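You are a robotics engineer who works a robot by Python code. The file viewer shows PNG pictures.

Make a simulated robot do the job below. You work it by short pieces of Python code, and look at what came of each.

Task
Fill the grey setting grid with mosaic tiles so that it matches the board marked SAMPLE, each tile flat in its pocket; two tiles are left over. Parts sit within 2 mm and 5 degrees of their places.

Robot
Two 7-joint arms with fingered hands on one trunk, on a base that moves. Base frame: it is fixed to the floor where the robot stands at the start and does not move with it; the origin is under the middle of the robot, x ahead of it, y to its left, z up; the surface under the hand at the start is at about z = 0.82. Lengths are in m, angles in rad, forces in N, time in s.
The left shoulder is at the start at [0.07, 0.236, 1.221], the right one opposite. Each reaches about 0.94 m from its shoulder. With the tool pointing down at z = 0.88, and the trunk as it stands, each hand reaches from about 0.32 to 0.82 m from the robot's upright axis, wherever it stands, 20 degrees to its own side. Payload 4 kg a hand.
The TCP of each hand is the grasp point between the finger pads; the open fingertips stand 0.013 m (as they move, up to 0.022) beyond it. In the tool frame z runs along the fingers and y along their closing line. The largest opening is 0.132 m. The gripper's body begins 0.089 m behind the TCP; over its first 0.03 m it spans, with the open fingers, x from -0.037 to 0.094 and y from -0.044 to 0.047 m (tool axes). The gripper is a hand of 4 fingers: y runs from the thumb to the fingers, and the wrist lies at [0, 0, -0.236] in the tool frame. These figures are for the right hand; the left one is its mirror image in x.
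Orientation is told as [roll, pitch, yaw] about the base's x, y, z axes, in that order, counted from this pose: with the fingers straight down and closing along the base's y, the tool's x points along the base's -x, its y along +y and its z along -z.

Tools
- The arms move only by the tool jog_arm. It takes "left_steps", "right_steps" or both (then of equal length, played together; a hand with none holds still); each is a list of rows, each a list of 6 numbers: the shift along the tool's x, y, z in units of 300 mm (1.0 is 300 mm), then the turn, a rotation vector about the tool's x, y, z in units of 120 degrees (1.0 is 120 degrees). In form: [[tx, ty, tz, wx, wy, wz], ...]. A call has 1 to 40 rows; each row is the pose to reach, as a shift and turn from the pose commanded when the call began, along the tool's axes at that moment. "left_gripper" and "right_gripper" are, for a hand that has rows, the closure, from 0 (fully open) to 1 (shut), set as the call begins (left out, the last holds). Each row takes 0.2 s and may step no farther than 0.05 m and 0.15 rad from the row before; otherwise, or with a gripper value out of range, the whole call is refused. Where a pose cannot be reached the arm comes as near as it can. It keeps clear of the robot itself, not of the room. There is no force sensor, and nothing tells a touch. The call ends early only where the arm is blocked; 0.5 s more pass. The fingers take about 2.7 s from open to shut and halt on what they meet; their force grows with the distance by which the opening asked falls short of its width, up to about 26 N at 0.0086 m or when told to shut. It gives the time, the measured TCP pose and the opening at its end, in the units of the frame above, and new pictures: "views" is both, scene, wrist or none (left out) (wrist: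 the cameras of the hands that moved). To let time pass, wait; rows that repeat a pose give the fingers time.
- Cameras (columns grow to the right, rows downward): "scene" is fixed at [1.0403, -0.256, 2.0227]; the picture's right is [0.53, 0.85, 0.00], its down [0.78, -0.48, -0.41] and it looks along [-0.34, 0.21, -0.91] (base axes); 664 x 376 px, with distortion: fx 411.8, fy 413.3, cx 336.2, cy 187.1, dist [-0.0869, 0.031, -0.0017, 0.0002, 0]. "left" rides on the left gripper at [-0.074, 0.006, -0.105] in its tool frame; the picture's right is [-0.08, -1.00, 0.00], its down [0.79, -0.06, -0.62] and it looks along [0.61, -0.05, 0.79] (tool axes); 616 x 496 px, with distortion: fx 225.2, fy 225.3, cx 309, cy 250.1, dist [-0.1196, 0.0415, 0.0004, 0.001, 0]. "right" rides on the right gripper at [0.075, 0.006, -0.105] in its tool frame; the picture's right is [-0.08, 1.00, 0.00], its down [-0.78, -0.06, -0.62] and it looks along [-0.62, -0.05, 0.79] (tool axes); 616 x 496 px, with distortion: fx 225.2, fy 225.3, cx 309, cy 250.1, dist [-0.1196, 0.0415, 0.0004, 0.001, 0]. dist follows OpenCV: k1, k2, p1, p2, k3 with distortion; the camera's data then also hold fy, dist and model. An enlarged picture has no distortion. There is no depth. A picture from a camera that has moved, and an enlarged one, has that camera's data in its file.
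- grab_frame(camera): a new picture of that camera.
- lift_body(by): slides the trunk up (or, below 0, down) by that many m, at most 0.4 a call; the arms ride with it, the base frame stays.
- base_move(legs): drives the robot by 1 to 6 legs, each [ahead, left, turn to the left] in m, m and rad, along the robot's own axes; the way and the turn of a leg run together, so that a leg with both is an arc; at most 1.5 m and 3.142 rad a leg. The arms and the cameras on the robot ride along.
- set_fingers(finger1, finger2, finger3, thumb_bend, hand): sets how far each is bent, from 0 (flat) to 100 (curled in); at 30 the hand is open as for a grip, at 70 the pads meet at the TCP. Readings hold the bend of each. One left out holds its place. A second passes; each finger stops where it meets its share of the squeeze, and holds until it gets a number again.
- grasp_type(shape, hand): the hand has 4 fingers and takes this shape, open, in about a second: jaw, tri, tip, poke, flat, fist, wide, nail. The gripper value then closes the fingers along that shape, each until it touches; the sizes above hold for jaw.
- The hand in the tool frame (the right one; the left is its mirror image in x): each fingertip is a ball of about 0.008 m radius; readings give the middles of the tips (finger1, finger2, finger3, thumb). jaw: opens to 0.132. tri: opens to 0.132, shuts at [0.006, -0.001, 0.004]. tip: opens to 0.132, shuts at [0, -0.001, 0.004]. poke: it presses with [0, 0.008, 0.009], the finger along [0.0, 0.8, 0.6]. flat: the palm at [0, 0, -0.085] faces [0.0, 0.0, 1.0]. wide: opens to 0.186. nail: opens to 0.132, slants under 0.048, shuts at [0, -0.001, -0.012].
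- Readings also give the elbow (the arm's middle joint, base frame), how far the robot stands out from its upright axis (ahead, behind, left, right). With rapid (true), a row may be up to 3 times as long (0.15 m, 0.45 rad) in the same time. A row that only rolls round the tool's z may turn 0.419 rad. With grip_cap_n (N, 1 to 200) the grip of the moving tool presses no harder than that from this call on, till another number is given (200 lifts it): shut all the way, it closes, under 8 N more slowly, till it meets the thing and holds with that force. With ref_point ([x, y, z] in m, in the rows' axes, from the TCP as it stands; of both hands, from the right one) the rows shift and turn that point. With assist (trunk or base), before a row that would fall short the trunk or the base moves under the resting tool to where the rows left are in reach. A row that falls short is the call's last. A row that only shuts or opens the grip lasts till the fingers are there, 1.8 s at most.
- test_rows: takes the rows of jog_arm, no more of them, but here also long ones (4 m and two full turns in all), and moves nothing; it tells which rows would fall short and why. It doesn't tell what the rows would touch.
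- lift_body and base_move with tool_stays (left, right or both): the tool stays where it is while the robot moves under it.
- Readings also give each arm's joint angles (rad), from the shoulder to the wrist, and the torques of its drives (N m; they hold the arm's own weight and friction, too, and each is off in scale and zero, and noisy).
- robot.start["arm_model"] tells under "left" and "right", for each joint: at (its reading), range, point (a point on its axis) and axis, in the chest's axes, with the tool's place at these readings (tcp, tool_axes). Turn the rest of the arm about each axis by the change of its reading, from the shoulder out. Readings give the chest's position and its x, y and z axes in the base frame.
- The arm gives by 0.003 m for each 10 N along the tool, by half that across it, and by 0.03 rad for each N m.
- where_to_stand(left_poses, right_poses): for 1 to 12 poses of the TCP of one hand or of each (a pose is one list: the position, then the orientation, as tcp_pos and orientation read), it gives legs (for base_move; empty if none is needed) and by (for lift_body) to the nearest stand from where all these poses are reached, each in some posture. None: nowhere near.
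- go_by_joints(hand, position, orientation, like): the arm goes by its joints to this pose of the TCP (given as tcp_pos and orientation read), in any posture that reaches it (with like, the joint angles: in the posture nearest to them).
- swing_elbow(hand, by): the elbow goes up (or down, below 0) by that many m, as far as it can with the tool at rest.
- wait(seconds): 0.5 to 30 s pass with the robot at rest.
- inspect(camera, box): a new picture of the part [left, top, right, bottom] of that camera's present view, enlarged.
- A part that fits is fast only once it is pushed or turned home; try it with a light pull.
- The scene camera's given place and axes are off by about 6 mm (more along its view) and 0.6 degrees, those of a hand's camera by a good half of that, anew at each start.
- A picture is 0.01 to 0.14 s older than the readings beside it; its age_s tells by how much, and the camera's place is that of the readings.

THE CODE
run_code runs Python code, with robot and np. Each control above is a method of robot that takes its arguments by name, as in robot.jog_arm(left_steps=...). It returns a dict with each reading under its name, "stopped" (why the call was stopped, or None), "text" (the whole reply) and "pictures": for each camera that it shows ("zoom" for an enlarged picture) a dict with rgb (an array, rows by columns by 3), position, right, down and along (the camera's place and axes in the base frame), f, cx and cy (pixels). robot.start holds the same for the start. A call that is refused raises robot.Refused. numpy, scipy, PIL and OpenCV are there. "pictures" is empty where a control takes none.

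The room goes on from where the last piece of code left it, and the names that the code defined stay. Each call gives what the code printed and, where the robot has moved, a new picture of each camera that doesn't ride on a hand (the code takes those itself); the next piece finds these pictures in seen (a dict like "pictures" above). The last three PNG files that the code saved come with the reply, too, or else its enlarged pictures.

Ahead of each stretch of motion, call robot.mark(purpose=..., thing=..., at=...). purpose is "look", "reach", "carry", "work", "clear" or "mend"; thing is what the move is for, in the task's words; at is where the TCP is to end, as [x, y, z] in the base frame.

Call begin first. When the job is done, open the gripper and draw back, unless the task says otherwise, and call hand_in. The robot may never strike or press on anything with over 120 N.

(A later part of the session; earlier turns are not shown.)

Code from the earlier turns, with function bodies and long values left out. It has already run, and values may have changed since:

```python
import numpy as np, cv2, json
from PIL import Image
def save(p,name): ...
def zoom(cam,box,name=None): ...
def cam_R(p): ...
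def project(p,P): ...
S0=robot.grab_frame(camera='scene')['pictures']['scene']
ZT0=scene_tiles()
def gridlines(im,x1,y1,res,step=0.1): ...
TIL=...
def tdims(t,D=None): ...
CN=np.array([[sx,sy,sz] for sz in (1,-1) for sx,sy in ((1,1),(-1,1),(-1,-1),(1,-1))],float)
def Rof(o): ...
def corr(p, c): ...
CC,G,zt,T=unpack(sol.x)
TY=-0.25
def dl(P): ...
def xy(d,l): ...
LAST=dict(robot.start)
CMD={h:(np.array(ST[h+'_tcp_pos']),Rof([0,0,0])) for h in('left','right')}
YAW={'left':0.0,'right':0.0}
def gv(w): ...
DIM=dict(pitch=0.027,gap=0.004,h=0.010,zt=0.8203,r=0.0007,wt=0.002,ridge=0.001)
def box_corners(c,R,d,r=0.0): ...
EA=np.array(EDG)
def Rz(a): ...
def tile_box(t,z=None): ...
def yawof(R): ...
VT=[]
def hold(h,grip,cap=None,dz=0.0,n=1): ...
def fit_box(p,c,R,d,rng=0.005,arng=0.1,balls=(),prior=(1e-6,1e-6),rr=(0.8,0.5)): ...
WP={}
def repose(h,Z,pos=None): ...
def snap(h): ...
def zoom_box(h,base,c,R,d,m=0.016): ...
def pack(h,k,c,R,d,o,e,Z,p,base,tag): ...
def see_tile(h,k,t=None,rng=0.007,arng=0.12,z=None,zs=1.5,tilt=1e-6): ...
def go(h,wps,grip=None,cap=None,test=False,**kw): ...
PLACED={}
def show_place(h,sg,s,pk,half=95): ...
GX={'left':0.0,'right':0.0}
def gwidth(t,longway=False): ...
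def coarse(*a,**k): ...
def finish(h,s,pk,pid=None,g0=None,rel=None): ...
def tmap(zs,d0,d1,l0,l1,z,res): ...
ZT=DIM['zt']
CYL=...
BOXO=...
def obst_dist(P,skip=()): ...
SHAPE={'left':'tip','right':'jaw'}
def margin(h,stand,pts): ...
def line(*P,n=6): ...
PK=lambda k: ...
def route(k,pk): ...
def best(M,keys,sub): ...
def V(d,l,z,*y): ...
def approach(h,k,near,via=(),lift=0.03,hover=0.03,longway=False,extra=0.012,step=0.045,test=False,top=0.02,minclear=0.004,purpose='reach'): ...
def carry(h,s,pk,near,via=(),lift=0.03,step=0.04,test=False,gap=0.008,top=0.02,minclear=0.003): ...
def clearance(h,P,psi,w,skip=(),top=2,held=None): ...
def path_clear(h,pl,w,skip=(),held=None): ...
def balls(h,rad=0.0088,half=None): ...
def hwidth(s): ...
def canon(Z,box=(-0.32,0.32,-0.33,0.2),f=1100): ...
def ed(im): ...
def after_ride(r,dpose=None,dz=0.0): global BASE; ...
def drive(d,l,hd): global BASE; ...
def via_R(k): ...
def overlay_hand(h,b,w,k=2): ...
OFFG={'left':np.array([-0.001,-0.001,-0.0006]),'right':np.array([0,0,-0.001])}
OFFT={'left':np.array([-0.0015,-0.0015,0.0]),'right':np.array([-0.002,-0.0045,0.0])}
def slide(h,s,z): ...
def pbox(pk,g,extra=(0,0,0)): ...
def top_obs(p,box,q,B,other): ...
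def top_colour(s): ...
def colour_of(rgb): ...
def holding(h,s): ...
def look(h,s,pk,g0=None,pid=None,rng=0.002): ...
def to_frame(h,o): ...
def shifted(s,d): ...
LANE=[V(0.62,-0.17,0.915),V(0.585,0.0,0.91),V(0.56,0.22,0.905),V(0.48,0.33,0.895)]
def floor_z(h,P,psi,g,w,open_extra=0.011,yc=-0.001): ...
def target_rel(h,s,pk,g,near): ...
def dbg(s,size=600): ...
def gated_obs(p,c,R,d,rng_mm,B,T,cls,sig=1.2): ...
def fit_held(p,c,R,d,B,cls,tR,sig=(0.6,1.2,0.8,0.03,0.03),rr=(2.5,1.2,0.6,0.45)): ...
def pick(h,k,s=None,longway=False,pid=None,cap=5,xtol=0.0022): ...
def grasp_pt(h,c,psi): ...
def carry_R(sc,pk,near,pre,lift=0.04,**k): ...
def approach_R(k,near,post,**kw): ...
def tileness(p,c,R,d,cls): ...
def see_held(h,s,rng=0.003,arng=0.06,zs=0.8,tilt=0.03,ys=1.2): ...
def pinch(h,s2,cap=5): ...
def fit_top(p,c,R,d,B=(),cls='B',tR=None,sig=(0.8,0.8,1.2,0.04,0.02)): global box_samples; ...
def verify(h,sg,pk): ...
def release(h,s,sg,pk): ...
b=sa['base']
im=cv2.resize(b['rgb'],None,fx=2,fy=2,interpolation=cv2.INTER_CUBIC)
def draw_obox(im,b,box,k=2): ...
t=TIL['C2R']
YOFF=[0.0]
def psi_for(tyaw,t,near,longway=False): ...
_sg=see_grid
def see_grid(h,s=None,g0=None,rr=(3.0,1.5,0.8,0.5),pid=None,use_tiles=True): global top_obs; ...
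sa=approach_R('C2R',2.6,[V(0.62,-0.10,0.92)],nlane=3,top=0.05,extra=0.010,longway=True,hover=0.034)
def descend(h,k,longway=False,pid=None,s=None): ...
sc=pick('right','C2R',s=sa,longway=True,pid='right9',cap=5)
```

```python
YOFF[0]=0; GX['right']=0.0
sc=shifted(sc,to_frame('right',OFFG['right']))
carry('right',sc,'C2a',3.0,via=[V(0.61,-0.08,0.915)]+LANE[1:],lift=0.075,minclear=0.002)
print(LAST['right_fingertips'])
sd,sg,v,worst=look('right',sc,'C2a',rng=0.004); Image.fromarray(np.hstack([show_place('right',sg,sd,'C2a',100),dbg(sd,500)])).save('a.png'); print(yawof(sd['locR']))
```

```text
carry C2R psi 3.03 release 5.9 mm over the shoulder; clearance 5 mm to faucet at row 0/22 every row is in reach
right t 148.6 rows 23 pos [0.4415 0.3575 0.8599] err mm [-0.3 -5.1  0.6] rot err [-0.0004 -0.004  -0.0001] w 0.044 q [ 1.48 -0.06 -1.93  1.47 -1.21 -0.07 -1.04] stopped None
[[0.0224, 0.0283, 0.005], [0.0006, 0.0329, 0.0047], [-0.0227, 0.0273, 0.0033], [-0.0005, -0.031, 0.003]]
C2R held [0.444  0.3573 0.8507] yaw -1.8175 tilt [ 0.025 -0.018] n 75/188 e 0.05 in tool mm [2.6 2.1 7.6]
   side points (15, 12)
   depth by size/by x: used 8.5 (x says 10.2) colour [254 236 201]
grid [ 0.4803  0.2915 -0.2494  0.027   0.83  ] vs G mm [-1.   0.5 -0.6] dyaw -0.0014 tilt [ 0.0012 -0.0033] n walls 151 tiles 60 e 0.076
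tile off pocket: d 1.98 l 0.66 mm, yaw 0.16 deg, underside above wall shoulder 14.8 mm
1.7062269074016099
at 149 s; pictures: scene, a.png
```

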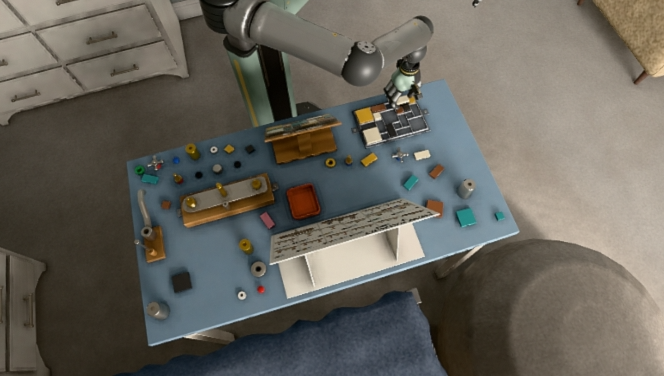

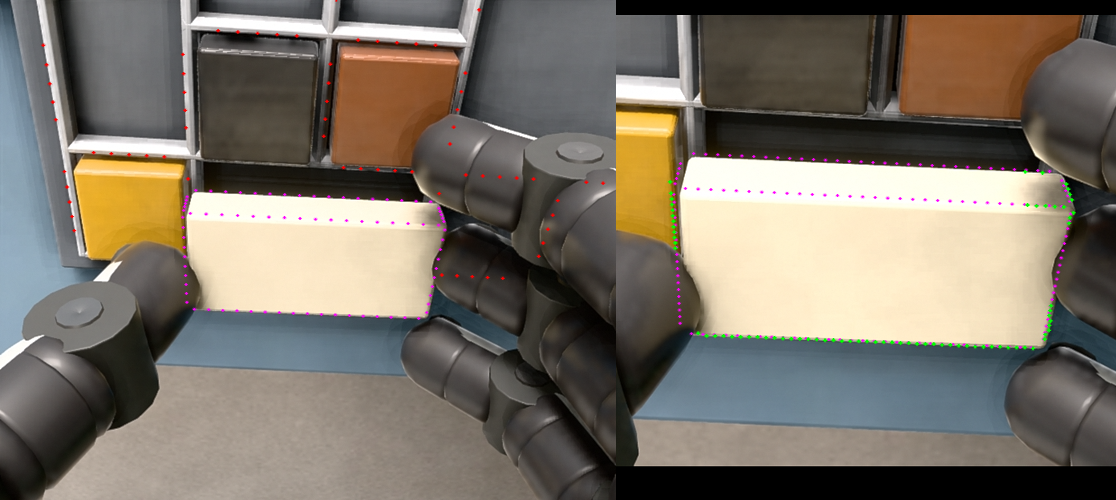

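```python
_til2=tileness
def tileness(p,c,R,d,cls):
    im=cv2.GaussianBlur(p['rgb'].astype(np.float32),(0,0),0.8); m=im.mean(2); col=top_colour(dict(c=c,R=R,d=d,p=p))
    if cls=='C':
        ch=(im[...,0]-im[...,2])/(m+15); c0=(col[0]-col[2])/(col.mean()+15)
        return np.maximum(np.clip((ch/c0-0.2)/0.2,0,1)*np.clip((0.62-ch)/0.1,0,1),np.clip((m-232)/8,0,1)*np.clip((im[...,0]-im[...,2]-3)/5,0,1))
    T=_til2(p,c,R,d,cls)
    if cls in'YB':
        hue=(im[...,1]-im[...,2])/np.maximum(im[...,0]-im[...,2],10); h0=(col[1]-col[2])/(col[0]-col[2]); T=T*np.clip((0.3-np.abs(hue-h0))/0.08,0,1)
    return T
def see_held(h,s,rng=0.003,arng=0.06,zs=0.8,tilt=0.03,ys=1.2):
    base=snap(h); tp,tR=WP[h]; c=tp+tR@s['loc']; R=tR@s['locR']; d=s['d']; Z=zoom_box(h,base,c,R,d); p=corr(Z,CC[h]); loc=s['loc']; dark=s['k'][0]=='D'; first=ys>2
    if dark and first:
        sc_,c,R=coarse(p,c,R,d,rng,0.03,balls(h,half=(loc[1],hwidth(s)/2))); loc=tR.T@(c-tp)
    for rr in (((4.0,1.5),(1.2,0.6,0.45)) if first and not dark else ((0.9,),(0.6,0.4)) if dark else ((1.1,),(0.7,0.45))):
        c,R,o,e=fit_held(p,c,R,d,balls(h,half=(loc[1],hwidth(s)/2)),s['k'][0],tR,sig=(0.8,ys,zs,tilt,0.03) if first and not dark else (0.5,0.7,0.5,0.015,0.02),rr=rr); loc=tR.T@(c-tp)
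    q=pack(h,s['k'],c,R,d,o,e,Z,p,base,'held')
    ee=o['S'][:,0].astype(int); u=(CN[EA[ee,0]]+CN[EA[ee,1]])/2@q['locR'].T; dirs=np.abs((CN[EA[ee,0]]-CN[EA[ee,1]])/2@q['locR'].T)
    side=(dirs[:,1]<0.5)&(o['S'][:,2]>0); q['ny']=(int((side&(u[:,1]>0.5)).sum()),int((side&(u[:,1]<-0.5)).sum())); print('   side points',q['ny'])
    return q
sd,sg,v,worst=look('right',sc,'C2a',g0=sg['g']); Image.fromarray(np.hstack([show_place('right',sg,sd,'C2a',100),dbg(sd,500)])).save('a.png'); print(yawof(sd['locR']))
```

```text
C2R held [0.4427 0.3569 0.8494] yaw -1.8246 tilt [-0.028 -0.019] n 137/188 e 0.08 in tool mm [1.3 2.6 8.9]
   side points (14, 11)
   depth by size/by x: used 9.4 (x says 9.6) colour [254 238 204]
grid [ 0.4803  0.2915 -0.2493  0.027   0.83  ] vs G mm [-1.   0.5 -0.6] dyaw -0.0013 tilt [ 0.0012 -0.0031] n walls 148 tiles 60 e 0.076
tile off pocket: d 1.10 l 0.03 mm, yaw -0.26 deg, underside above wall shoulder 14.0 mm
1.7134243879029665
at 149 s; pictures: a.png
```

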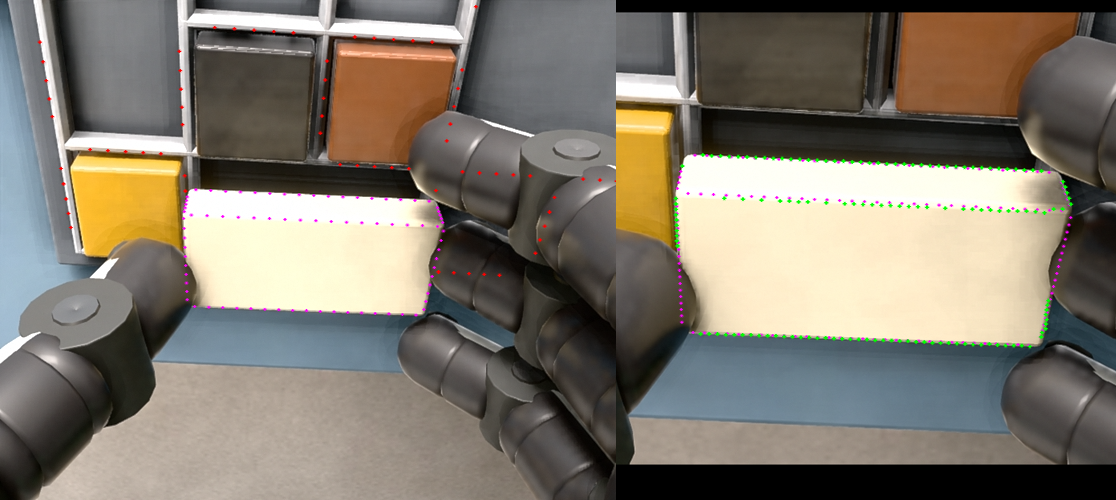

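```python
ok,sf,sg,q=finish('right',sd,'C2a',g0=sg['g'])
if q: Image.fromarray(q['im']).save('b.png')
if ok:
    to_frame('right',OFFT['right'])
    for k,opts in(('B1R',((0.92,False),)),('T2R',((-0.74,True),(2.40,True)))):
        t=TIL[k]
        for p0,lw in opts:
            for off in(-0.2,-0.1,0,0.1,0.2):
                psi=psi_for(t[2],t,p0,lw)+off; P=grasp_pt('right',tile_box(t)[0],psi)
                print(k,p0,off,[(k2,round(v*1e3,1)) for v,k2 in clearance('right',P,psi,gwidth(t,lw)+0.009,skip=(k,),top=3)])
```

```text
C2R held [0.4426 0.3569 0.8494] yaw -1.823 tilt [-0.028 -0.017] n 147/188 e 0.08 in tool mm [1.3 2.6 8.9]
   side points (14, 14)
   depth by size/by x: used 9.4 (x says 9.6) colour [251 231 198]
grid [ 0.4803  0.2915 -0.2494  0.027   0.83  ] vs G mm [-1.   0.5 -0.6] dyaw -0.0014 tilt [ 0.0012 -0.0031] n walls 150 tiles 61 e 0.064
tile off pocket: d 1.10 l -0.03 mm, yaw -0.16 deg, underside above wall shoulder 14.0 mm
right t 149.6 rows 4 pos [0.4395 0.3591 0.8509] err mm [-1.3 -3.8  0.2] rot err [-0.0014 -0.0039 -0.0029] w 0.044 q [ 1.46 -0.07 -1.94  1.46 -1.2  -0.08 -1.05] stopped None
C2R held [0.4416 0.3571 0.8409] yaw -1.8201 tilt [-0.027 -0.011] n 149/188 e 0.08 in tool mm [1.3 2.7 8.9]
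   side points (14, 14)
   depth by size/by x: used 9.3 (x says 9.5) colour [254 240 205]
grid [ 0.4809  0.2919 -0.2494  0.027   0.8302] vs G mm [-0.3  0.9 -0.4] dyaw -0.0014 tilt [ 0.0021 -0.0028] n walls 150 tiles 50 e 0.073
tile off pocket: d -0.52 l -0.64 mm, yaw 0.00 deg, underside above wall shoulder 5.3 mm
right t 151.0 rows 1 pos [0.4394 0.3593 0.8511] err mm [-1.4 -3.6  0.4] rot err [-0.0014 -0.0039 -0.0029] w 0.0614 q [ 1.46 -0.07 -1.94  1.46 -1.2  -0.08 -1.05] stopped None
C2a in C2a [0.4417 0.3575 0.8304] yaw -0.2459 tilt [-0.032  0.007] n 136/136 e 0.04 in tool mm [ 1.3  2.3 19.3]
tile off pocket: d -0.20 l -0.17 mm, yaw 0.20 deg, underside above wall shoulder -4.7 mm
   if flat on the floor: d -0.02 l -0.15 colour C
B1R 0.92 -0.2 [('spout', -0.1), ('rvalve', 9.0), ('faucet', 12.6)]
B1R 0.92 -0.1 [('spout', 4.5), ('rvalve', 9.3), ('faucet', 15.7)]
B1R 0.92 0 [('rvalve', 6.3), ('spout', 9.4), ('faucet', 18.4)]
B1R 0.92 0.1 [('rvalve', 4.8), ('spout', 14.4), ('faucet', 21.4)]
B1R 0.92 0.2 [('rvalve', 5.0), ('spout', 19.7), ('stand', 23.9)]
T2R -0.74 -0.2 [('green', -9.4), ('rvalve', 8.7), ('crossR', 13.3)]
T2R -0.74 -0.1 [('green', -7.4), ('crossR', 9.2), ('rvalve', 9.8)]
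T2R -0.74 0 [('green', -3.6), ('crossR', 4.9), ('rvalve', 12.6)]
T2R -0.74 0.1 [('green', 0.5), ('crossR', 0.6), ('rvalve', 12.7)]
T2R -0.74 0.2 [('crossR', -3.8), ('green', 4.6), ('rvalve', 12.8)]
T2R 2.4 -0.2 [('green', -8.5), ('crossR', 9.8), ('rvalve', 21.6)]
T2R 2.4 -0.1 [('green', -8.5), ('crossR', 14.0), ('rvalve', 18.0)]
T2R 2.4 0 [('green', -8.5), ('rvalve', 15.5), ('crossR', 17.9)]
T2R 2.4 0.1 [('green', -8.5), ('rvalve', 14.2), ('crossR', 17.6)]
T2R 2.4 0.2 [('green', -8.5), ('crossR', 13.8), ('rvalve', 14.3)]
at 151 s; pictures: scene, a.png, b.png
```

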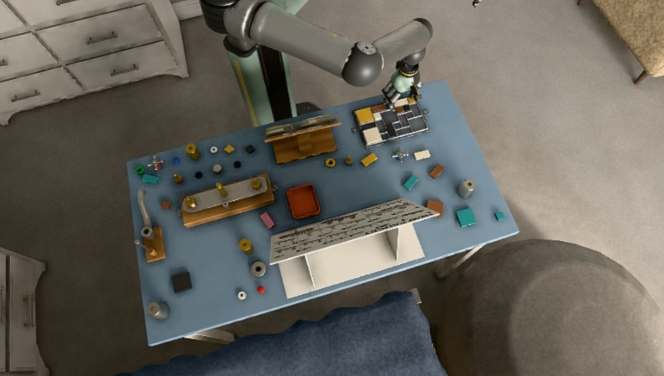

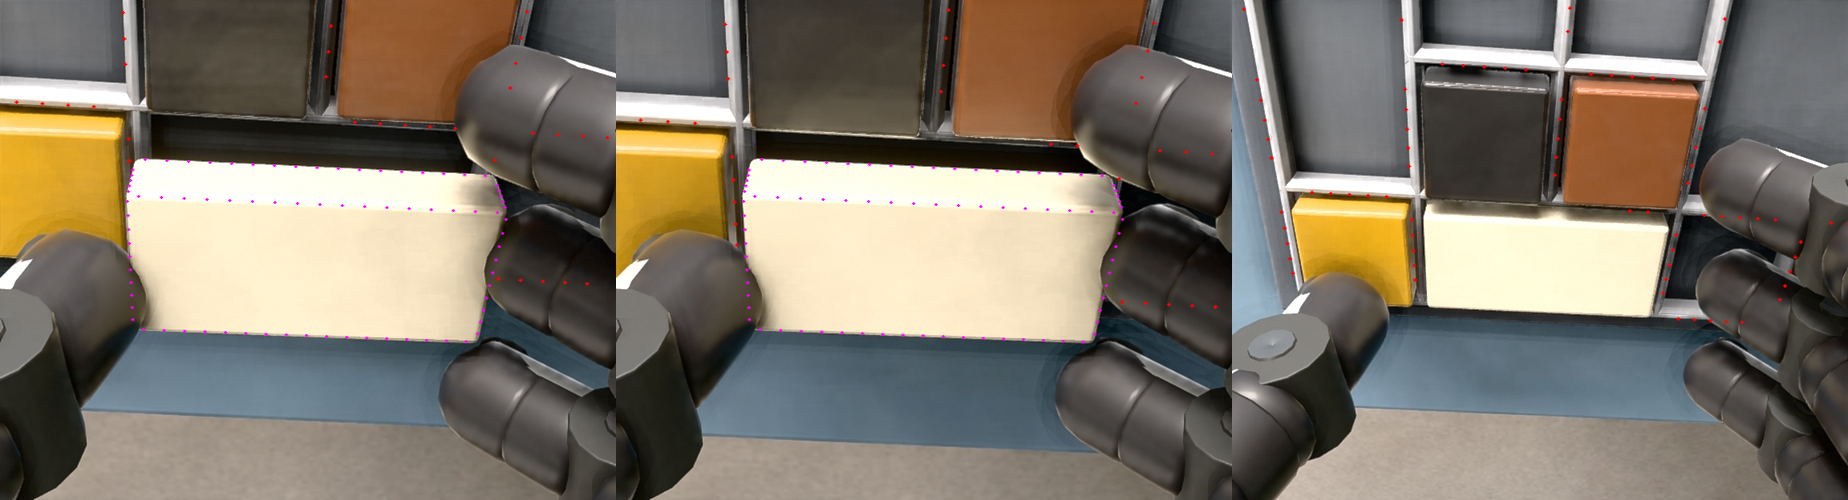

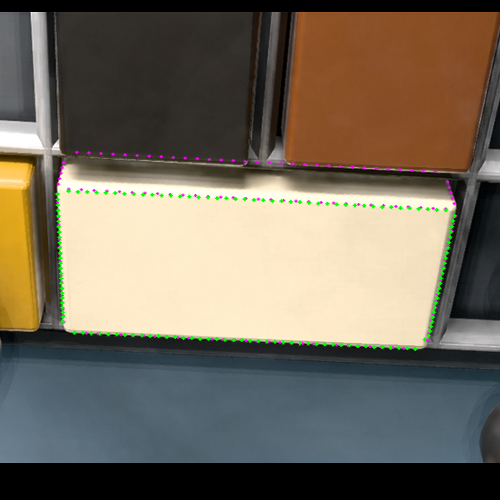

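```python
post=[V(0.59,-0.10,0.935),V(0.565,-0.26,0.945),V(0.50,-0.36,0.935)]
approach_R('B1R',0.92,post,nlane=3,top=0.055,extra=0.011,hover=0.04,test=True)
sa=approach_R('B1R',0.92,post,nlane=3,top=0.055,extra=0.011,hover=0.04,minclear=0.008)
im=overlay_hand('right',sa['base'],LAST['right_width']); draw_obox(im,sa['base'],BOXO['spout']); draw_obox(im,sa['base'],BOXO['faucet']); Image.fromarray(im).save('b.png')
```

```text
approach B1R psi 0.92 clearance 12 mm to postM at row 18/25 every row is in reach
approach B1R psi 0.92 clearance 12 mm to postM at row 18/25 every row is in reach
right t 157.2 rows 25 pos [ 0.3675 -0.4832  0.8723] err mm [-1.7 -2.9 -0.3] rot err [-0.003   0.001  -0.0012] w 0.0348 q [ 1.37  2.39 -2.04  1.84 -0.95 -0.01 -1.06] stopped None
B1R lying [ 0.3707 -0.4815  0.824 ] yaw -0.6473 tilt [0. 0.] n 105/105 e 0.12 in tool mm [-2.9 -0.6 48.6]
at 157 s; pictures: scene, a.png, b.png
```

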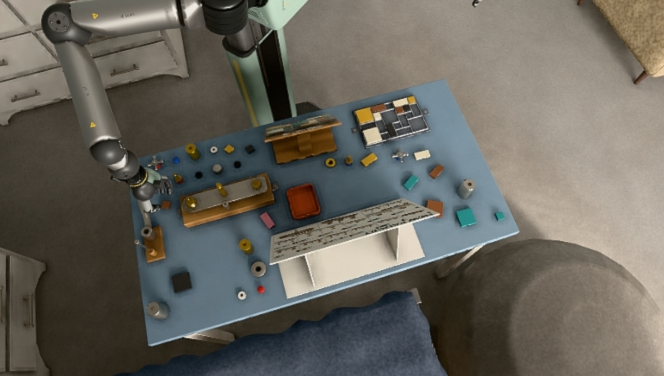

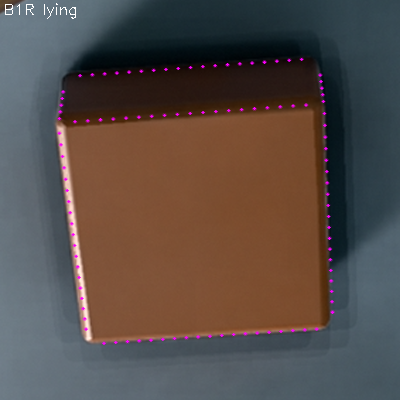

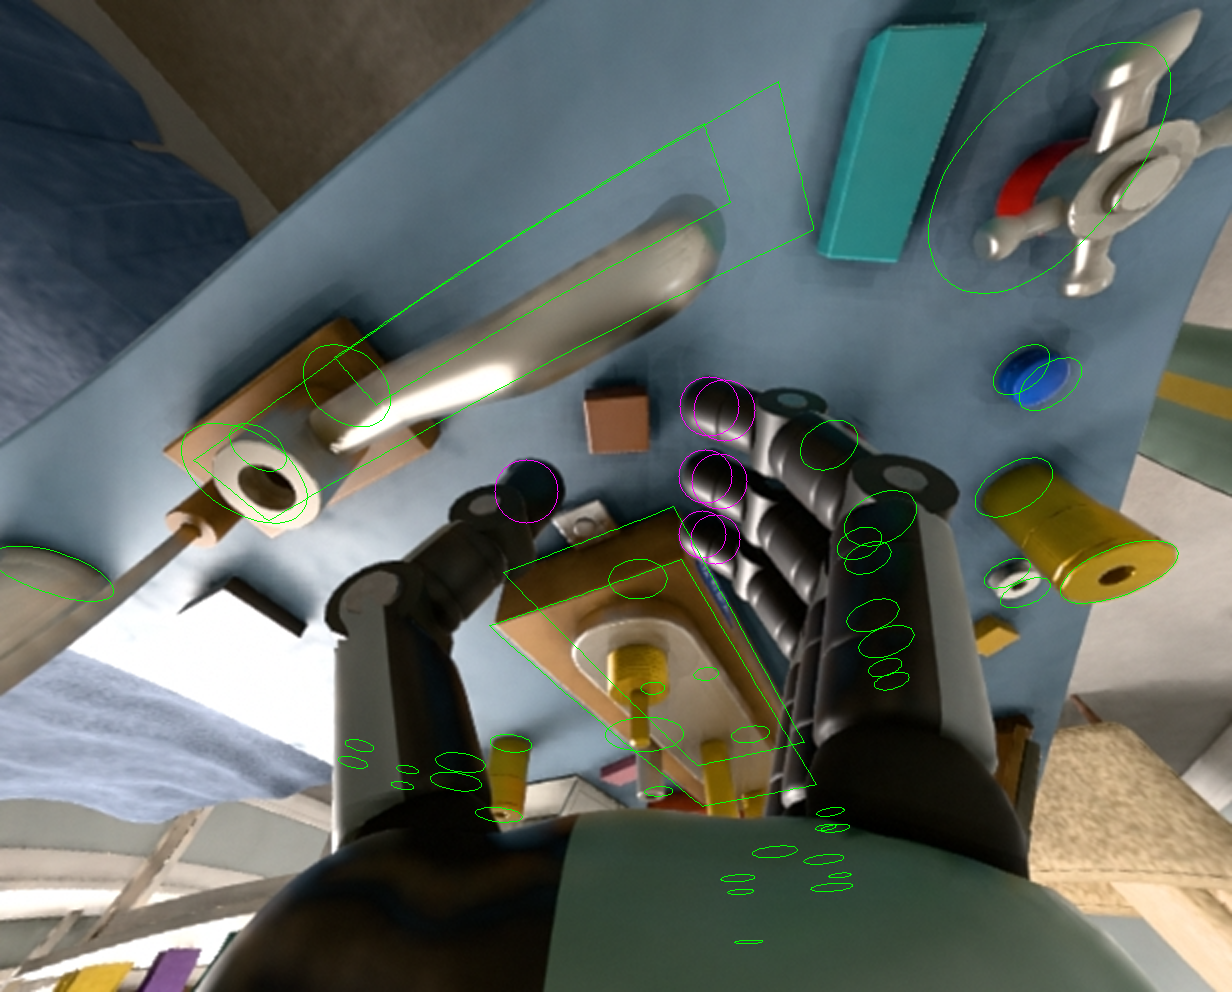

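```python
Cs=corr(S0,CC['scene'])['position']; b=sa['base']
cl=np.array([(340,428),(430,395),(530,350),(620,295),(665,268),(690,250)])/2.0; cl=np.vstack([np.linspace(a,b_,30) for a,b_ in zip(cl[:-1],cl[1:])])
def from_map(d,l,z): P=np.r_[xy(d,l),ZT]; return P+(Cs-P)*z/(Cs[2]-ZT)
for d,l in((0.53,-0.4415),(0.51,-0.443),(0.485,-0.446),(0.46,-0.451),(0.44,-0.454),(0.42,-0.4545)):
    zs=np.linspace(0,0.1,101); e=[np.linalg.norm(cl-project(b,from_map(d,l,z)),axis=1).min() for z in zs]; z=zs[np.argmin(e)]; print('spout',np.round(dl(from_map(d,l,z)[:2]),4),z,round(min(e),1))
def tri_map(dl_,uv):
    zs=np.linspace(0,0.1,201); e=[np.linalg.norm(project(b,from_map(*dl_,z))-np.array(uv)/2.0) for z in zs]; z=zs[np.argmin(e)]; return np.round(dl(from_map(*dl_,z)[:2]),4),z,round(min(e),1)
print('cross ball +d',tri_map((0.3425,-0.3945),(992,240)),'cross ball +l',tri_map((0.318,-0.372),(1090,275)),'top',tri_map((0.3145,-0.397),(1150,185)))
print('hub',tri_map((0.5465,-0.45),(268,482)))
Zg=zoom('scene',[125,150,175,195],'a.png')
```

```text
spout [ 0.5461 -0.428 ] 0.036000000000000004 0.8
spout [ 0.5295 -0.4272] 0.042 0.8
spout [ 0.5097 -0.4267] 0.051000000000000004 0.8
spout [ 0.4913 -0.4273] 0.062 0.7
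spout [ 0.4755 -0.4278] 0.068 1.1
spout [ 0.4572 -0.4279] 0.069 0.8
cross ball +d (array([ 0.3555, -0.3873]), np.float64(0.021500000000000002), np.float64(0.8)) cross ball +l (array([ 0.3317, -0.365 ]), np.float64(0.022), np.float64(4.0)) top (array([ 0.332 , -0.3876]), np.float64(0.028), np.float64(13.5))
hub (array([ 0.5694, -0.4298]), np.float64(0.053), np.float64(0.8))
at 157 s; pictures: a.png
```

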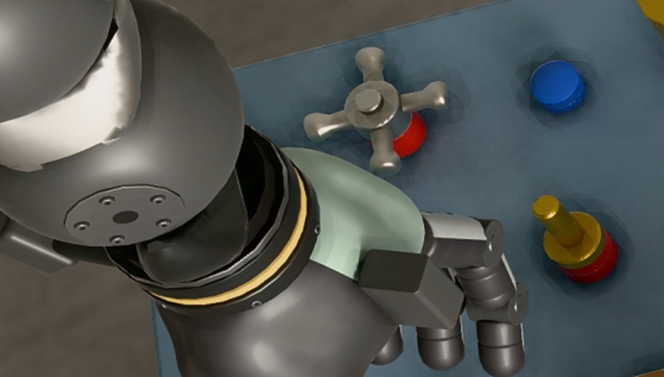

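```python
BOXO.pop('spout'); CYL.pop('crossR'); CYL['hub']=(0.569,-0.429,0.017,0.055); CYL['crossR']=(0.332,-0.387,0.012,0.032)
SPH={'spout':[(d,-0.4275,z,0.0105) for d,z in np.vstack([np.linspace(a,b_,4) for a,b_ in zip([(0.56,0.034),(0.546,0.036),(0.53,0.042),(0.51,0.051),(0.491,0.062),(0.475,0.068),(0.457,0.069),(0.443,0.06)],[(0.546,0.036),(0.53,0.042),(0.51,0.051),(0.491,0.062),(0.475,0.068),(0.457,0.069),(0.443,0.06),(0.435,0.04)])])],
'crossarms':[(0.332+r_*np.cos(a),-0.387+r_*np.sin(a),0.022,0.006) for a in np.arange(4)*np.pi/2+0.0 for r_ in(0.012,0.018,0.0235)]}
_od=obst_dist
def obst_dist(P,skip=()):
    out=_od(P,skip); d,l=dl(P.T); Q=np.stack([d,l,P[:,2]-ZT],1)
    for k,S in SPH.items():
        S=np.array(S); out[k]=(np.linalg.norm(Q[:,None]-S[None,:,:3],axis=2)-S[:,3]).min(1)
    return out
t=TIL['B1R']; psi=YAW['right']
for dz in(0,0.015,0.03): print([(k2,round(v*1e3,1)) for v,k2 in clearance('right',grasp_pt('right',tile_box(t)[0],psi)+[0,0,dz],psi,0.035,skip=('B1R',),top=3)])
# the green ring and the teal tile, for the next grasp
Zt=repose('right',zoom('right',[385,0,525,140],'a.png')); p=corr(Zt,CC['right']); c,R,o,e,_=fit_box(p,*tile_box(TIL['T2R']),0.005,0.05); print('T2R',dl(c[:2]),yawof(R)-TY,e,'model',dl(TIL['T2R'][:2]))
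sc=pick('right','B1R',s=sa,pid=None,cap=5)
```

```text
[('rvalve', 5.6), ('spout', 6.2), ('hub', 18.5)]
[('spout', 10.0), ('rvalve', 11.0), ('faucet', 18.6)]
[('spout', 13.6), ('rvalve', 15.3), ('faucet', 19.0)]
T2R [ 0.37289202 -0.41529727] -2.0697306862932603 0.04461315812109748 model [ 0.37271167 -0.41724138]
right t 158.6 rows 6 pos [ 0.3693 -0.4821  0.8345] err mm [-1.  -4.   2.3] rot err [-0.003   0.001  -0.0046] w 0.0348 q [ 1.44  2.34 -2.16  1.77 -0.89 -0.04 -1.08] stopped None
B1R lying [ 0.37   -0.48    0.8215] yaw -0.643 tilt [0. 0.] n 84/105 e 0.11 in tool mm [-1.2  0.3 10.7]
adjust
right t 159.0 rows 1 pos [ 0.369  -0.4817  0.8343] err mm [-0.8 -5.5  3.9] rot err [-0.0044  0.0008 -0.0076] w 0.0353 q [ 1.45  2.34 -2.16  1.77 -0.88 -0.04 -1.08] stopped None
B1R lying [ 0.3712 -0.4776  0.8178] yaw -0.6085 tilt [ 0. -0.] n 76/105 e 0.11 in tool mm [-2.7 -0.7 12.6]
Traceback (most recent call last):
  File "code87", line 15, in <module>
    sc=pick('right','B1R',s=sa,pid=None,cap=5)
  File "code67", line 8, in pick
    assert sb['loc'][2]<ZC[h]+0.0009 and sb['e']<0.2 and abs(sb['loc'][0]-GX[h])<0.003,'not placed for the pinch'
           ^^^^^^^^^^^^^^^^^^^^^^^^^^^^^^^^^^^^^^^^^^^^^^^^^^^^^^^^^^^^^^^^^^^^^^^^^^^
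AssertionError: not placed for the pinch
at 159 s; pictures: scene, a.png, b.png
```

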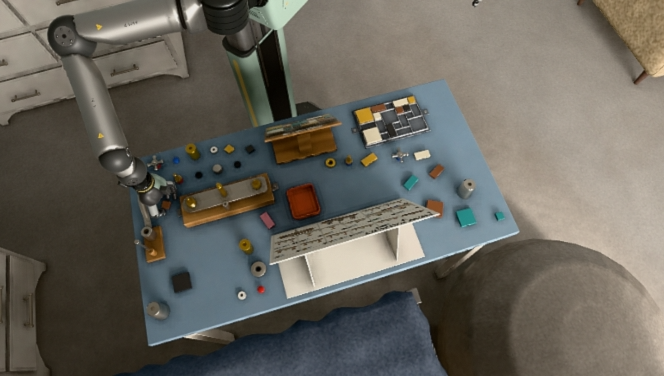

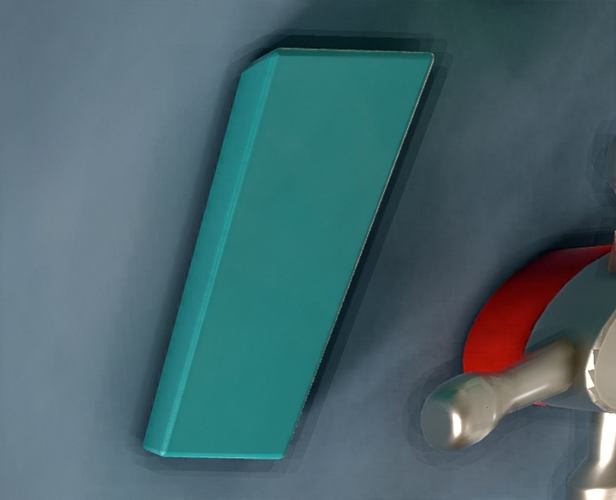

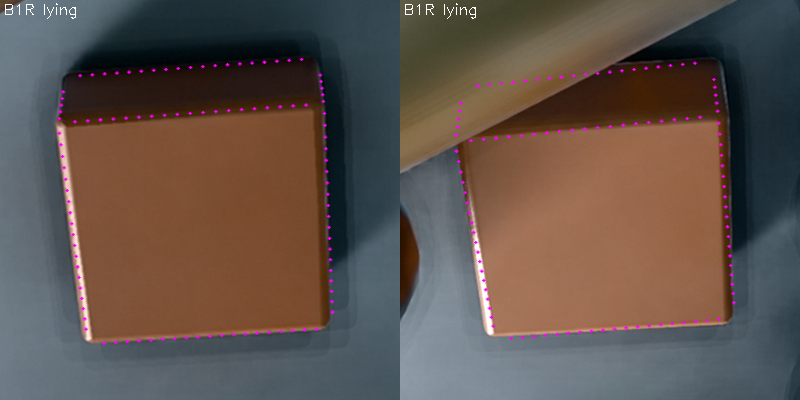

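```python
h='right'; base=snap(h); tp,tR=WP[h]; d=tdims(TIL['B1R']); c=tp+tR@[0,0,0.0089]; R=Rz(-0.646); Z=zoom_box(h,base,c,R,d); p=corr(Z,CC[h])
SPB=[(np.r_[xy(a,b_),ZT+z-0.002],r_+0.002) for a,b_,z,r_ in SPH['spout']]
for rr in((3,1.5),(1,0.6)): c,R,o,e=fit_held(p,c,R,d,balls(h)+SPB,'B',tR,sig=(2,2,0.3,0.005,0.02),rr=rr)
sb=pack(h,'B1R',c,R,d,o,e,Z,p,base,'lying'); Image.fromarray(dbg(sb,500)).save('a.png'); save(base,'b.png'); zoom('scene',[125,150,215,235],'c.png'); print(LAST['right_fingertips'])
```

```text
B1R lying [ 0.3693 -0.479   0.8207] yaw -0.6326 tilt [ 0.004 -0.001] n 65/140 e 0.14 in tool mm [-0.4 -0.1  9.6]
[[0.0229, 0.0247, 0.005], [-0.0004, 0.0247, 0.0061], [-0.0234, 0.0244, 0.0048], [0.0003, -0.0265, 0.0029]]
at 159 s; pictures: a.png, b.png, c.png
```

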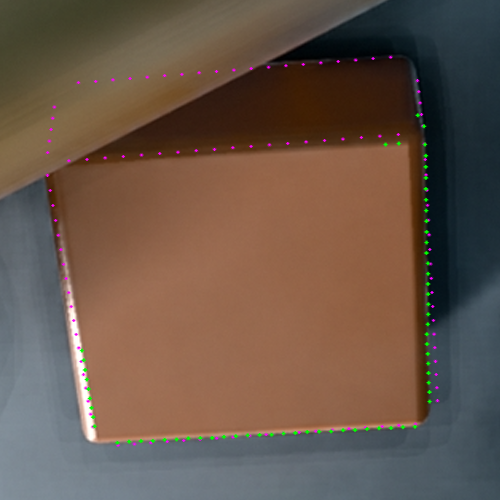

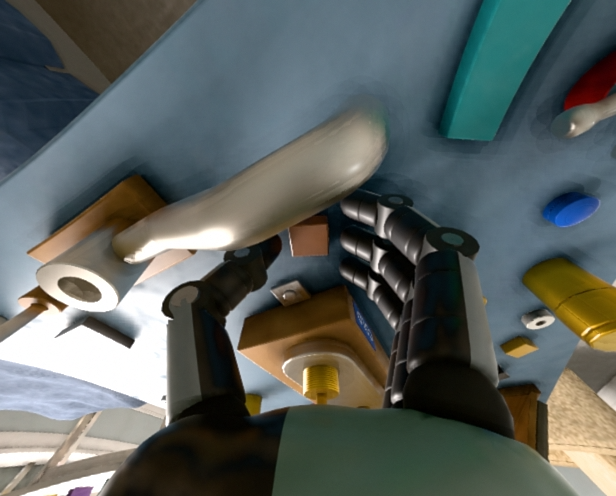

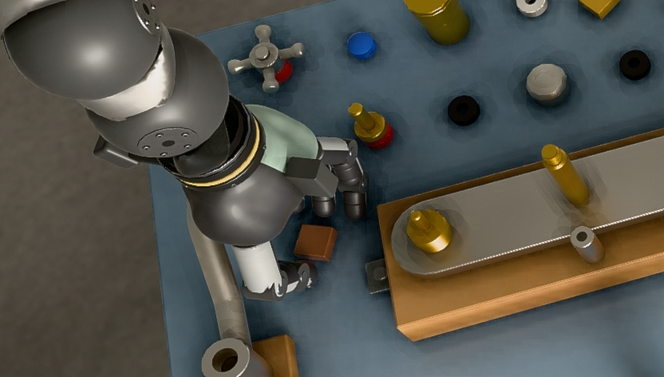

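```python
r=hold('right',gv(0.015),cap=5,dz=0.0022,n=5); print(r['right_fingertips'])
base=snap(h); tp,tR=WP[h]; c=tp+tR@[0,0.0008,0.0088]; R=Rz(-0.646); Z=zoom_box(h,base,c,R,d); p=corr(Z,CC[h]); loc=np.array([0,0.0008,0.0088])
for rr in((3,1.5),(1,0.6)): c,R,o,e=fit_held(p,c,R,d,balls(h,half=(loc[1],0.0115))+SPB,'B',tR,sig=(2,2,0.2,0.005,0.02),rr=rr); loc=tR.T@(c-tp)
sc=pack(h,'B1R',c,R,d,o,e,Z,p,base,'held'); Image.fromarray(dbg(sc,500)).save('b.png')
assert holding(h,sc)
sc=slide(h,sc,0.0089); sc['xref']=sc['loc'][0]; sc['loc']=sc['loc']+[0,0.0003,0.0006]
sc=shifted(sc,to_frame('right',OFFG['right']))
back=[V(0.51,-0.35,0.945),V(0.575,-0.26,0.95),V(0.595,-0.10,0.935)]
carry('right',sc,'B1b',1.32,via=back+LANE[1:],lift=0.085)
sd,sg,v,worst=look('right',sc,'B1b'); Image.fromarray(np.hstack([show_place('right',sg,sd,'B1b',70),dbg(sd,500)])).save('a.png')
```

```text
right t 160.5 rows 5 pos [ 0.369  -0.4814  0.8338] err mm [-0.8 -5.2  1.2] rot err [-0.0026 -0.0018 -0.0066] w 0.0207 q [ 1.44  2.34 -2.16  1.78 -0.88 -0.05 -1.07] stopped None
[[0.0227, 0.0161, 0.0043], [-0.0006, 0.0178, 0.0043], [-0.0232, 0.0158, 0.0033], [0.0001, -0.0194, 0.0025]]
B1R held [ 0.3666 -0.4794  0.8236] yaw -0.6559 tilt [0.002 0.003] n 44/140 e 0.07 in tool mm [1.5 1.8 8.9]
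carry B1R psi 1.33 release 5.7 mm over the shoulder; clearance 10 mm to rvalve at row 0/27 every row is in reach
right t 167.3 rows 28 pos [0.5118 0.2969 0.8571] err mm [-1.3 -4.7 -2. ] rot err [-0.0032 -0.0003  0.0005] w 0.0205 q [ 1.48  0.16 -1.92  1.55 -1.21 -0.09  0.51] stopped None
B1R held [0.5107 0.2975 0.8491] yaw -0.24 tilt [-0.012 -0.003] n 95/140 e 0.05 in tool mm [1.6 1.9 9. ]
   side points (9, 11)
Traceback (most recent call last):
  File "code89", line 11, in <module>
    sd,sg,v,worst=look('right',sc,'B1b'); Image.fromarray(np.hstack([show_place('right',sg,sd,'B1b',70),dbg(sd,500)])).save('a.png')
                  ~~~~^^^^^^^^^^^^^^^^^^
  File "code63", line 52, in look
    assert colour_of(col)==s['k'][0] and len(s['o']['S'])>0.35*s['o']['n'],'TILE NOT SEEN %s'%col
           ^^^^^^^^^^^^^^^^^^^^^^^^^^^^^^^^^^^^^^^^^^^^^^^^^^^^^^^^^^^^^^^
AssertionError: TILE NOT SEEN [115.23378507  72.19311436  38.99328405]
at 167 s; pictures: scene, b.png
```

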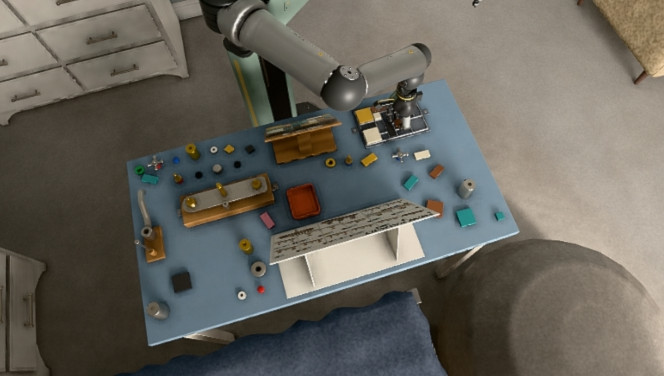

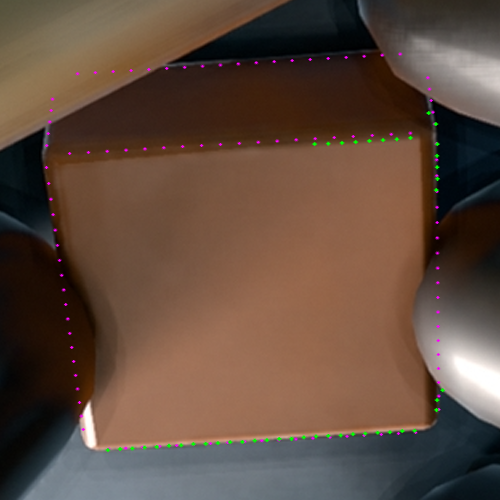

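```python
def colour_of(rgb):
    r,g,b=rgb+1
    if g>1.35*r and b>1.25*r: return 'T'
    if r>1.6*b: return 'Y' if (g-b)/(r-b)>0.57 else 'B'
    return 'C' if rgb.mean()>110 and r>b else ('D' if rgb.mean()<100 else '?')
sd,sg,v,worst=look('right',sc,'B1b'); Image.fromarray(np.hstack([show_place('right',sg,sd,'B1b',70),dbg(sd,500)])).save('a.png')
```

```text
B1R held [0.5107 0.2975 0.8491] yaw -0.2401 tilt [-0.013 -0.003] n 95/140 e 0.05 in tool mm [1.6 1.9 9. ]
   side points (9, 11)
   depth by size/by x: used 9.1 (x says 9.1) colour [110  68  37]
grid [ 0.4808  0.293  -0.2487  0.027   0.8305] vs G mm [-0.4  1.9 -0. ] dyaw -0.0007 tilt [-0.0008 -0.0016] n walls 102 tiles 102 e 0.08
tile off pocket: d 0.82 l -1.77 mm, yaw 0.49 deg, underside above wall shoulder 13.6 mm
at 167 s; pictures: a.png
```

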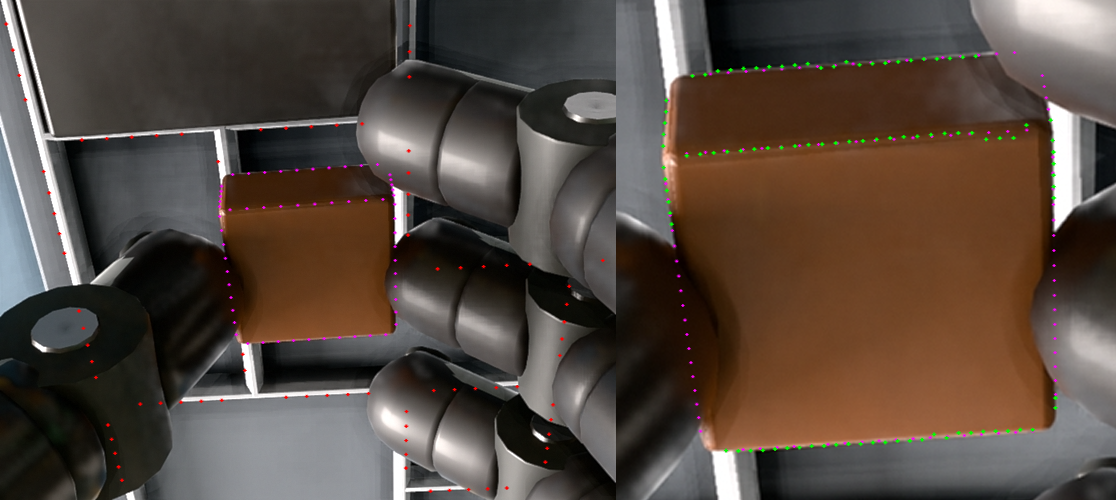

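```python
ok,sf,sg,q=finish('right',sd,'B1b',g0=sg['g'])
if q: Image.fromarray(q['im']).save('b.png')
# green ring from the start pictures
Zs_=[Z for Z in ZT0 if 0<project(corr(Z,CC['scene']),np.r_[xy(0.345,-0.43),ZT])[0]<660 and 30<project(corr(Z,CC['scene']),np.r_[xy(0.345,-0.43),ZT])[1]<340]
Mz=tmap([corr(Z,CC['scene']) for Z in Zs_],0.30,0.42,-0.48,-0.35,ZT+0.008,0.0002); Image.fromarray(gridlines(Mz,0.42,-0.35,0.0002,0.02)).save('c.png')
t=TIL['T2R']; print(dl(t[:2]))
for sh in('jaw','tip'):
  SHAPE['right']=sh
  for p0,lw in((-0.74,True),(2.40,True),(0.83,False),(3.97,False)):
    best=[]
    for off in np.arange(-0.2,0.21,0.05):
      for dx in np.arange(-0.004,0.0041,0.002) if lw else np.arange(-0.008,0.0081,0.002):
        psi=psi_for(t[2],t,p0,lw)+off; P=grasp_pt('right',tile_box(t)[0],psi)+Rof([0,0,psi])@[dx,0,0]
        c_=clearance('right',P,psi,gwidth(t,lw)+0.009,skip=('T2R',),top=2); best.append((c_[0][0]-abs(off)*0.004-abs(dx)*0.2,round(off,2),round(dx,3),[(k2,round(v*1e3,1)) for v,k2 in c_]))
    best.sort(key=lambda a:-a[0]); print(sh,p0,best[0][1:],best[1][1:],best[2][1:])
SHAPE['right']='jaw'
```

```text
B1R held [0.5107 0.2974 0.8492] yaw -0.2421 tilt [-0.021 -0.003] n 94/140 e 0.04 in tool mm [1.7 1.9 8.9]
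   side points (9, 11)
   depth by size/by x: used 9.1 (x says 9.1) colour [114  71  39]
grid [ 0.4808  0.293  -0.2488  0.027   0.8305] vs G mm [-0.5  1.9 -0. ] dyaw -0.0008 tilt [-0.0005 -0.0015] n walls 102 tiles 101 e 0.071
tile off pocket: d 0.87 l -1.79 mm, yaw 0.39 deg, underside above wall shoulder 13.6 mm
right t 168.5 rows 4 pos [0.5126 0.2988 0.8492] err mm [-0.1 -4.7 -1.9] rot err [-0.0019  0.0005 -0.0037] w 0.0205 q [ 1.46  0.15 -1.92  1.53 -1.2  -0.1   0.51] stopped None
B1R held [0.5103 0.2995 0.8411] yaw -0.251 tilt [-0.019  0.   ] n 93/140 e 0.04 in tool mm [1.5 1.9 9. ]
   side points (9, 11)
   depth by size/by x: used 9.0 (x says 9.0) colour [117  72  42]
grid [ 0.481   0.2934 -0.2507  0.027   0.8309] vs G mm [-0.3  2.4  0.4] dyaw -0.0027 tilt [-0.0023 -0.0023] n walls 108 tiles 90 e 0.057
tile off pocket: d -0.10 l -0.40 mm, yaw -0.01 deg, underside above wall shoulder 5.2 mm
right t 169.9 rows 1 pos [0.5128 0.2988 0.8493] err mm [ 0.1 -4.7 -1.8] rot err [-0.001   0.0002 -0.0037] w 0.0343 q [ 1.46  0.15 -1.92  1.53 -1.2  -0.1   0.5 ] stopped None
B1b in B1b [0.5095 0.2997 0.8312] yaw -0.2436 tilt [-0.001  0.002] n 104/104 e 0.03 in tool mm [ 1.5  2.7 18.9]
tile off pocket: d -0.94 l -0.35 mm, yaw 0.41 deg, underside above wall shoulder -4.7 mm
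   if flat on the floor: d -0.94 l -0.56 colour B
[ 0.37271167 -0.41724138]
jaw -0.74 (np.float64(0.2), np.float64(-0.004), [('crossarms', 7.6), ('green', 8.6)]) (np.float64(0.2), np.float64(-0.002), [('green', 6.6), ('crossarms', 7.1)]) (np.float64(0.15), np.float64(-0.004), [('green', 6.5), ('crossarms', 8.9)])
jaw 2.4 (np.float64(-0.0), np.float64(0.0), [('green', -8.5), ('rvalve', 15.5)]) (np.float64(-0.05), np.float64(0.0), [('green', -8.5), ('rvalve', 16.6)]) (np.float64(0.05), np.float64(0.0), [('green', -8.5), ('rvalve', 14.7)])
jaw 0.83 (np.float64(-0.05), np.float64(0.0), [('crossR', -12.0), ('crossarms', -11.7)]) (np.float64(-0.1), np.float64(0.0), [('crossR', -12.0), ('crossarms', -9.6)]) (np.float64(-0.0), np.float64(-0.002), [('crossR', -12.0), ('crossarms', -11.9)])
jaw 3.97 (np.float64(0.15), np.float64(0.0), [('spout', -8.8), ('crossarms', -6.1)]) (np.float64(0.2), np.float64(-0.002), [('spout', -8.3), ('crossarms', -7.2)]) (np.float64(-0.2), np.float64(-0.008), [('crossR', -7.6), ('crossarms', -5.9)])
tip -0.74 (np.float64(0.15), np.float64(0.0), [('rvalve', 0.8), ('green', 2.5)]) (np.float64(0.15), np.float64(-0.002), [('rvalve', 0.4), ('green', 4.5)]) (np.float64(0.2), np.float64(-0.004), [('rvalve', -0.2), ('green', 8.6)])
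tip 2.4 (np.float64(0.2), np.float64(0.004), [('green', 11.6), ('rvalve', 14.0)]) (np.float64(0.2), np.float64(0.002), [('green', 9.6), ('rvalve', 14.1)]) (np.float64(0.15), np.float64(0.004), [('green', 9.5), ('rvalve', 14.2)])
tip 0.83 (np.float64(-0.05), np.float64(0.0), [('crossR', -12.0), ('crossarms', -11.7)]) (np.float64(-0.1), np.float64(0.0), [('crossR', -12.0), ('crossarms', -9.6)]) (np.float64(-0.0), np.float64(-0.002), [('crossR', -12.0), ('crossarms', -11.9)])
tip 3.97 (np.float64(-0.1), np.float64(-0.006), [('spout', -7.1), ('crossR', -6.5)]) (np.float64(-0.2), np.float64(0.0), [('crossR', -8.1), ('crossarms', -7.3)]) (np.float64(-0.15), np.float64(-0.008), [('crossR', -6.7), ('crossarms', -6.6)])
at 170 s; pictures: scene, a.png, b.png, c.png
```

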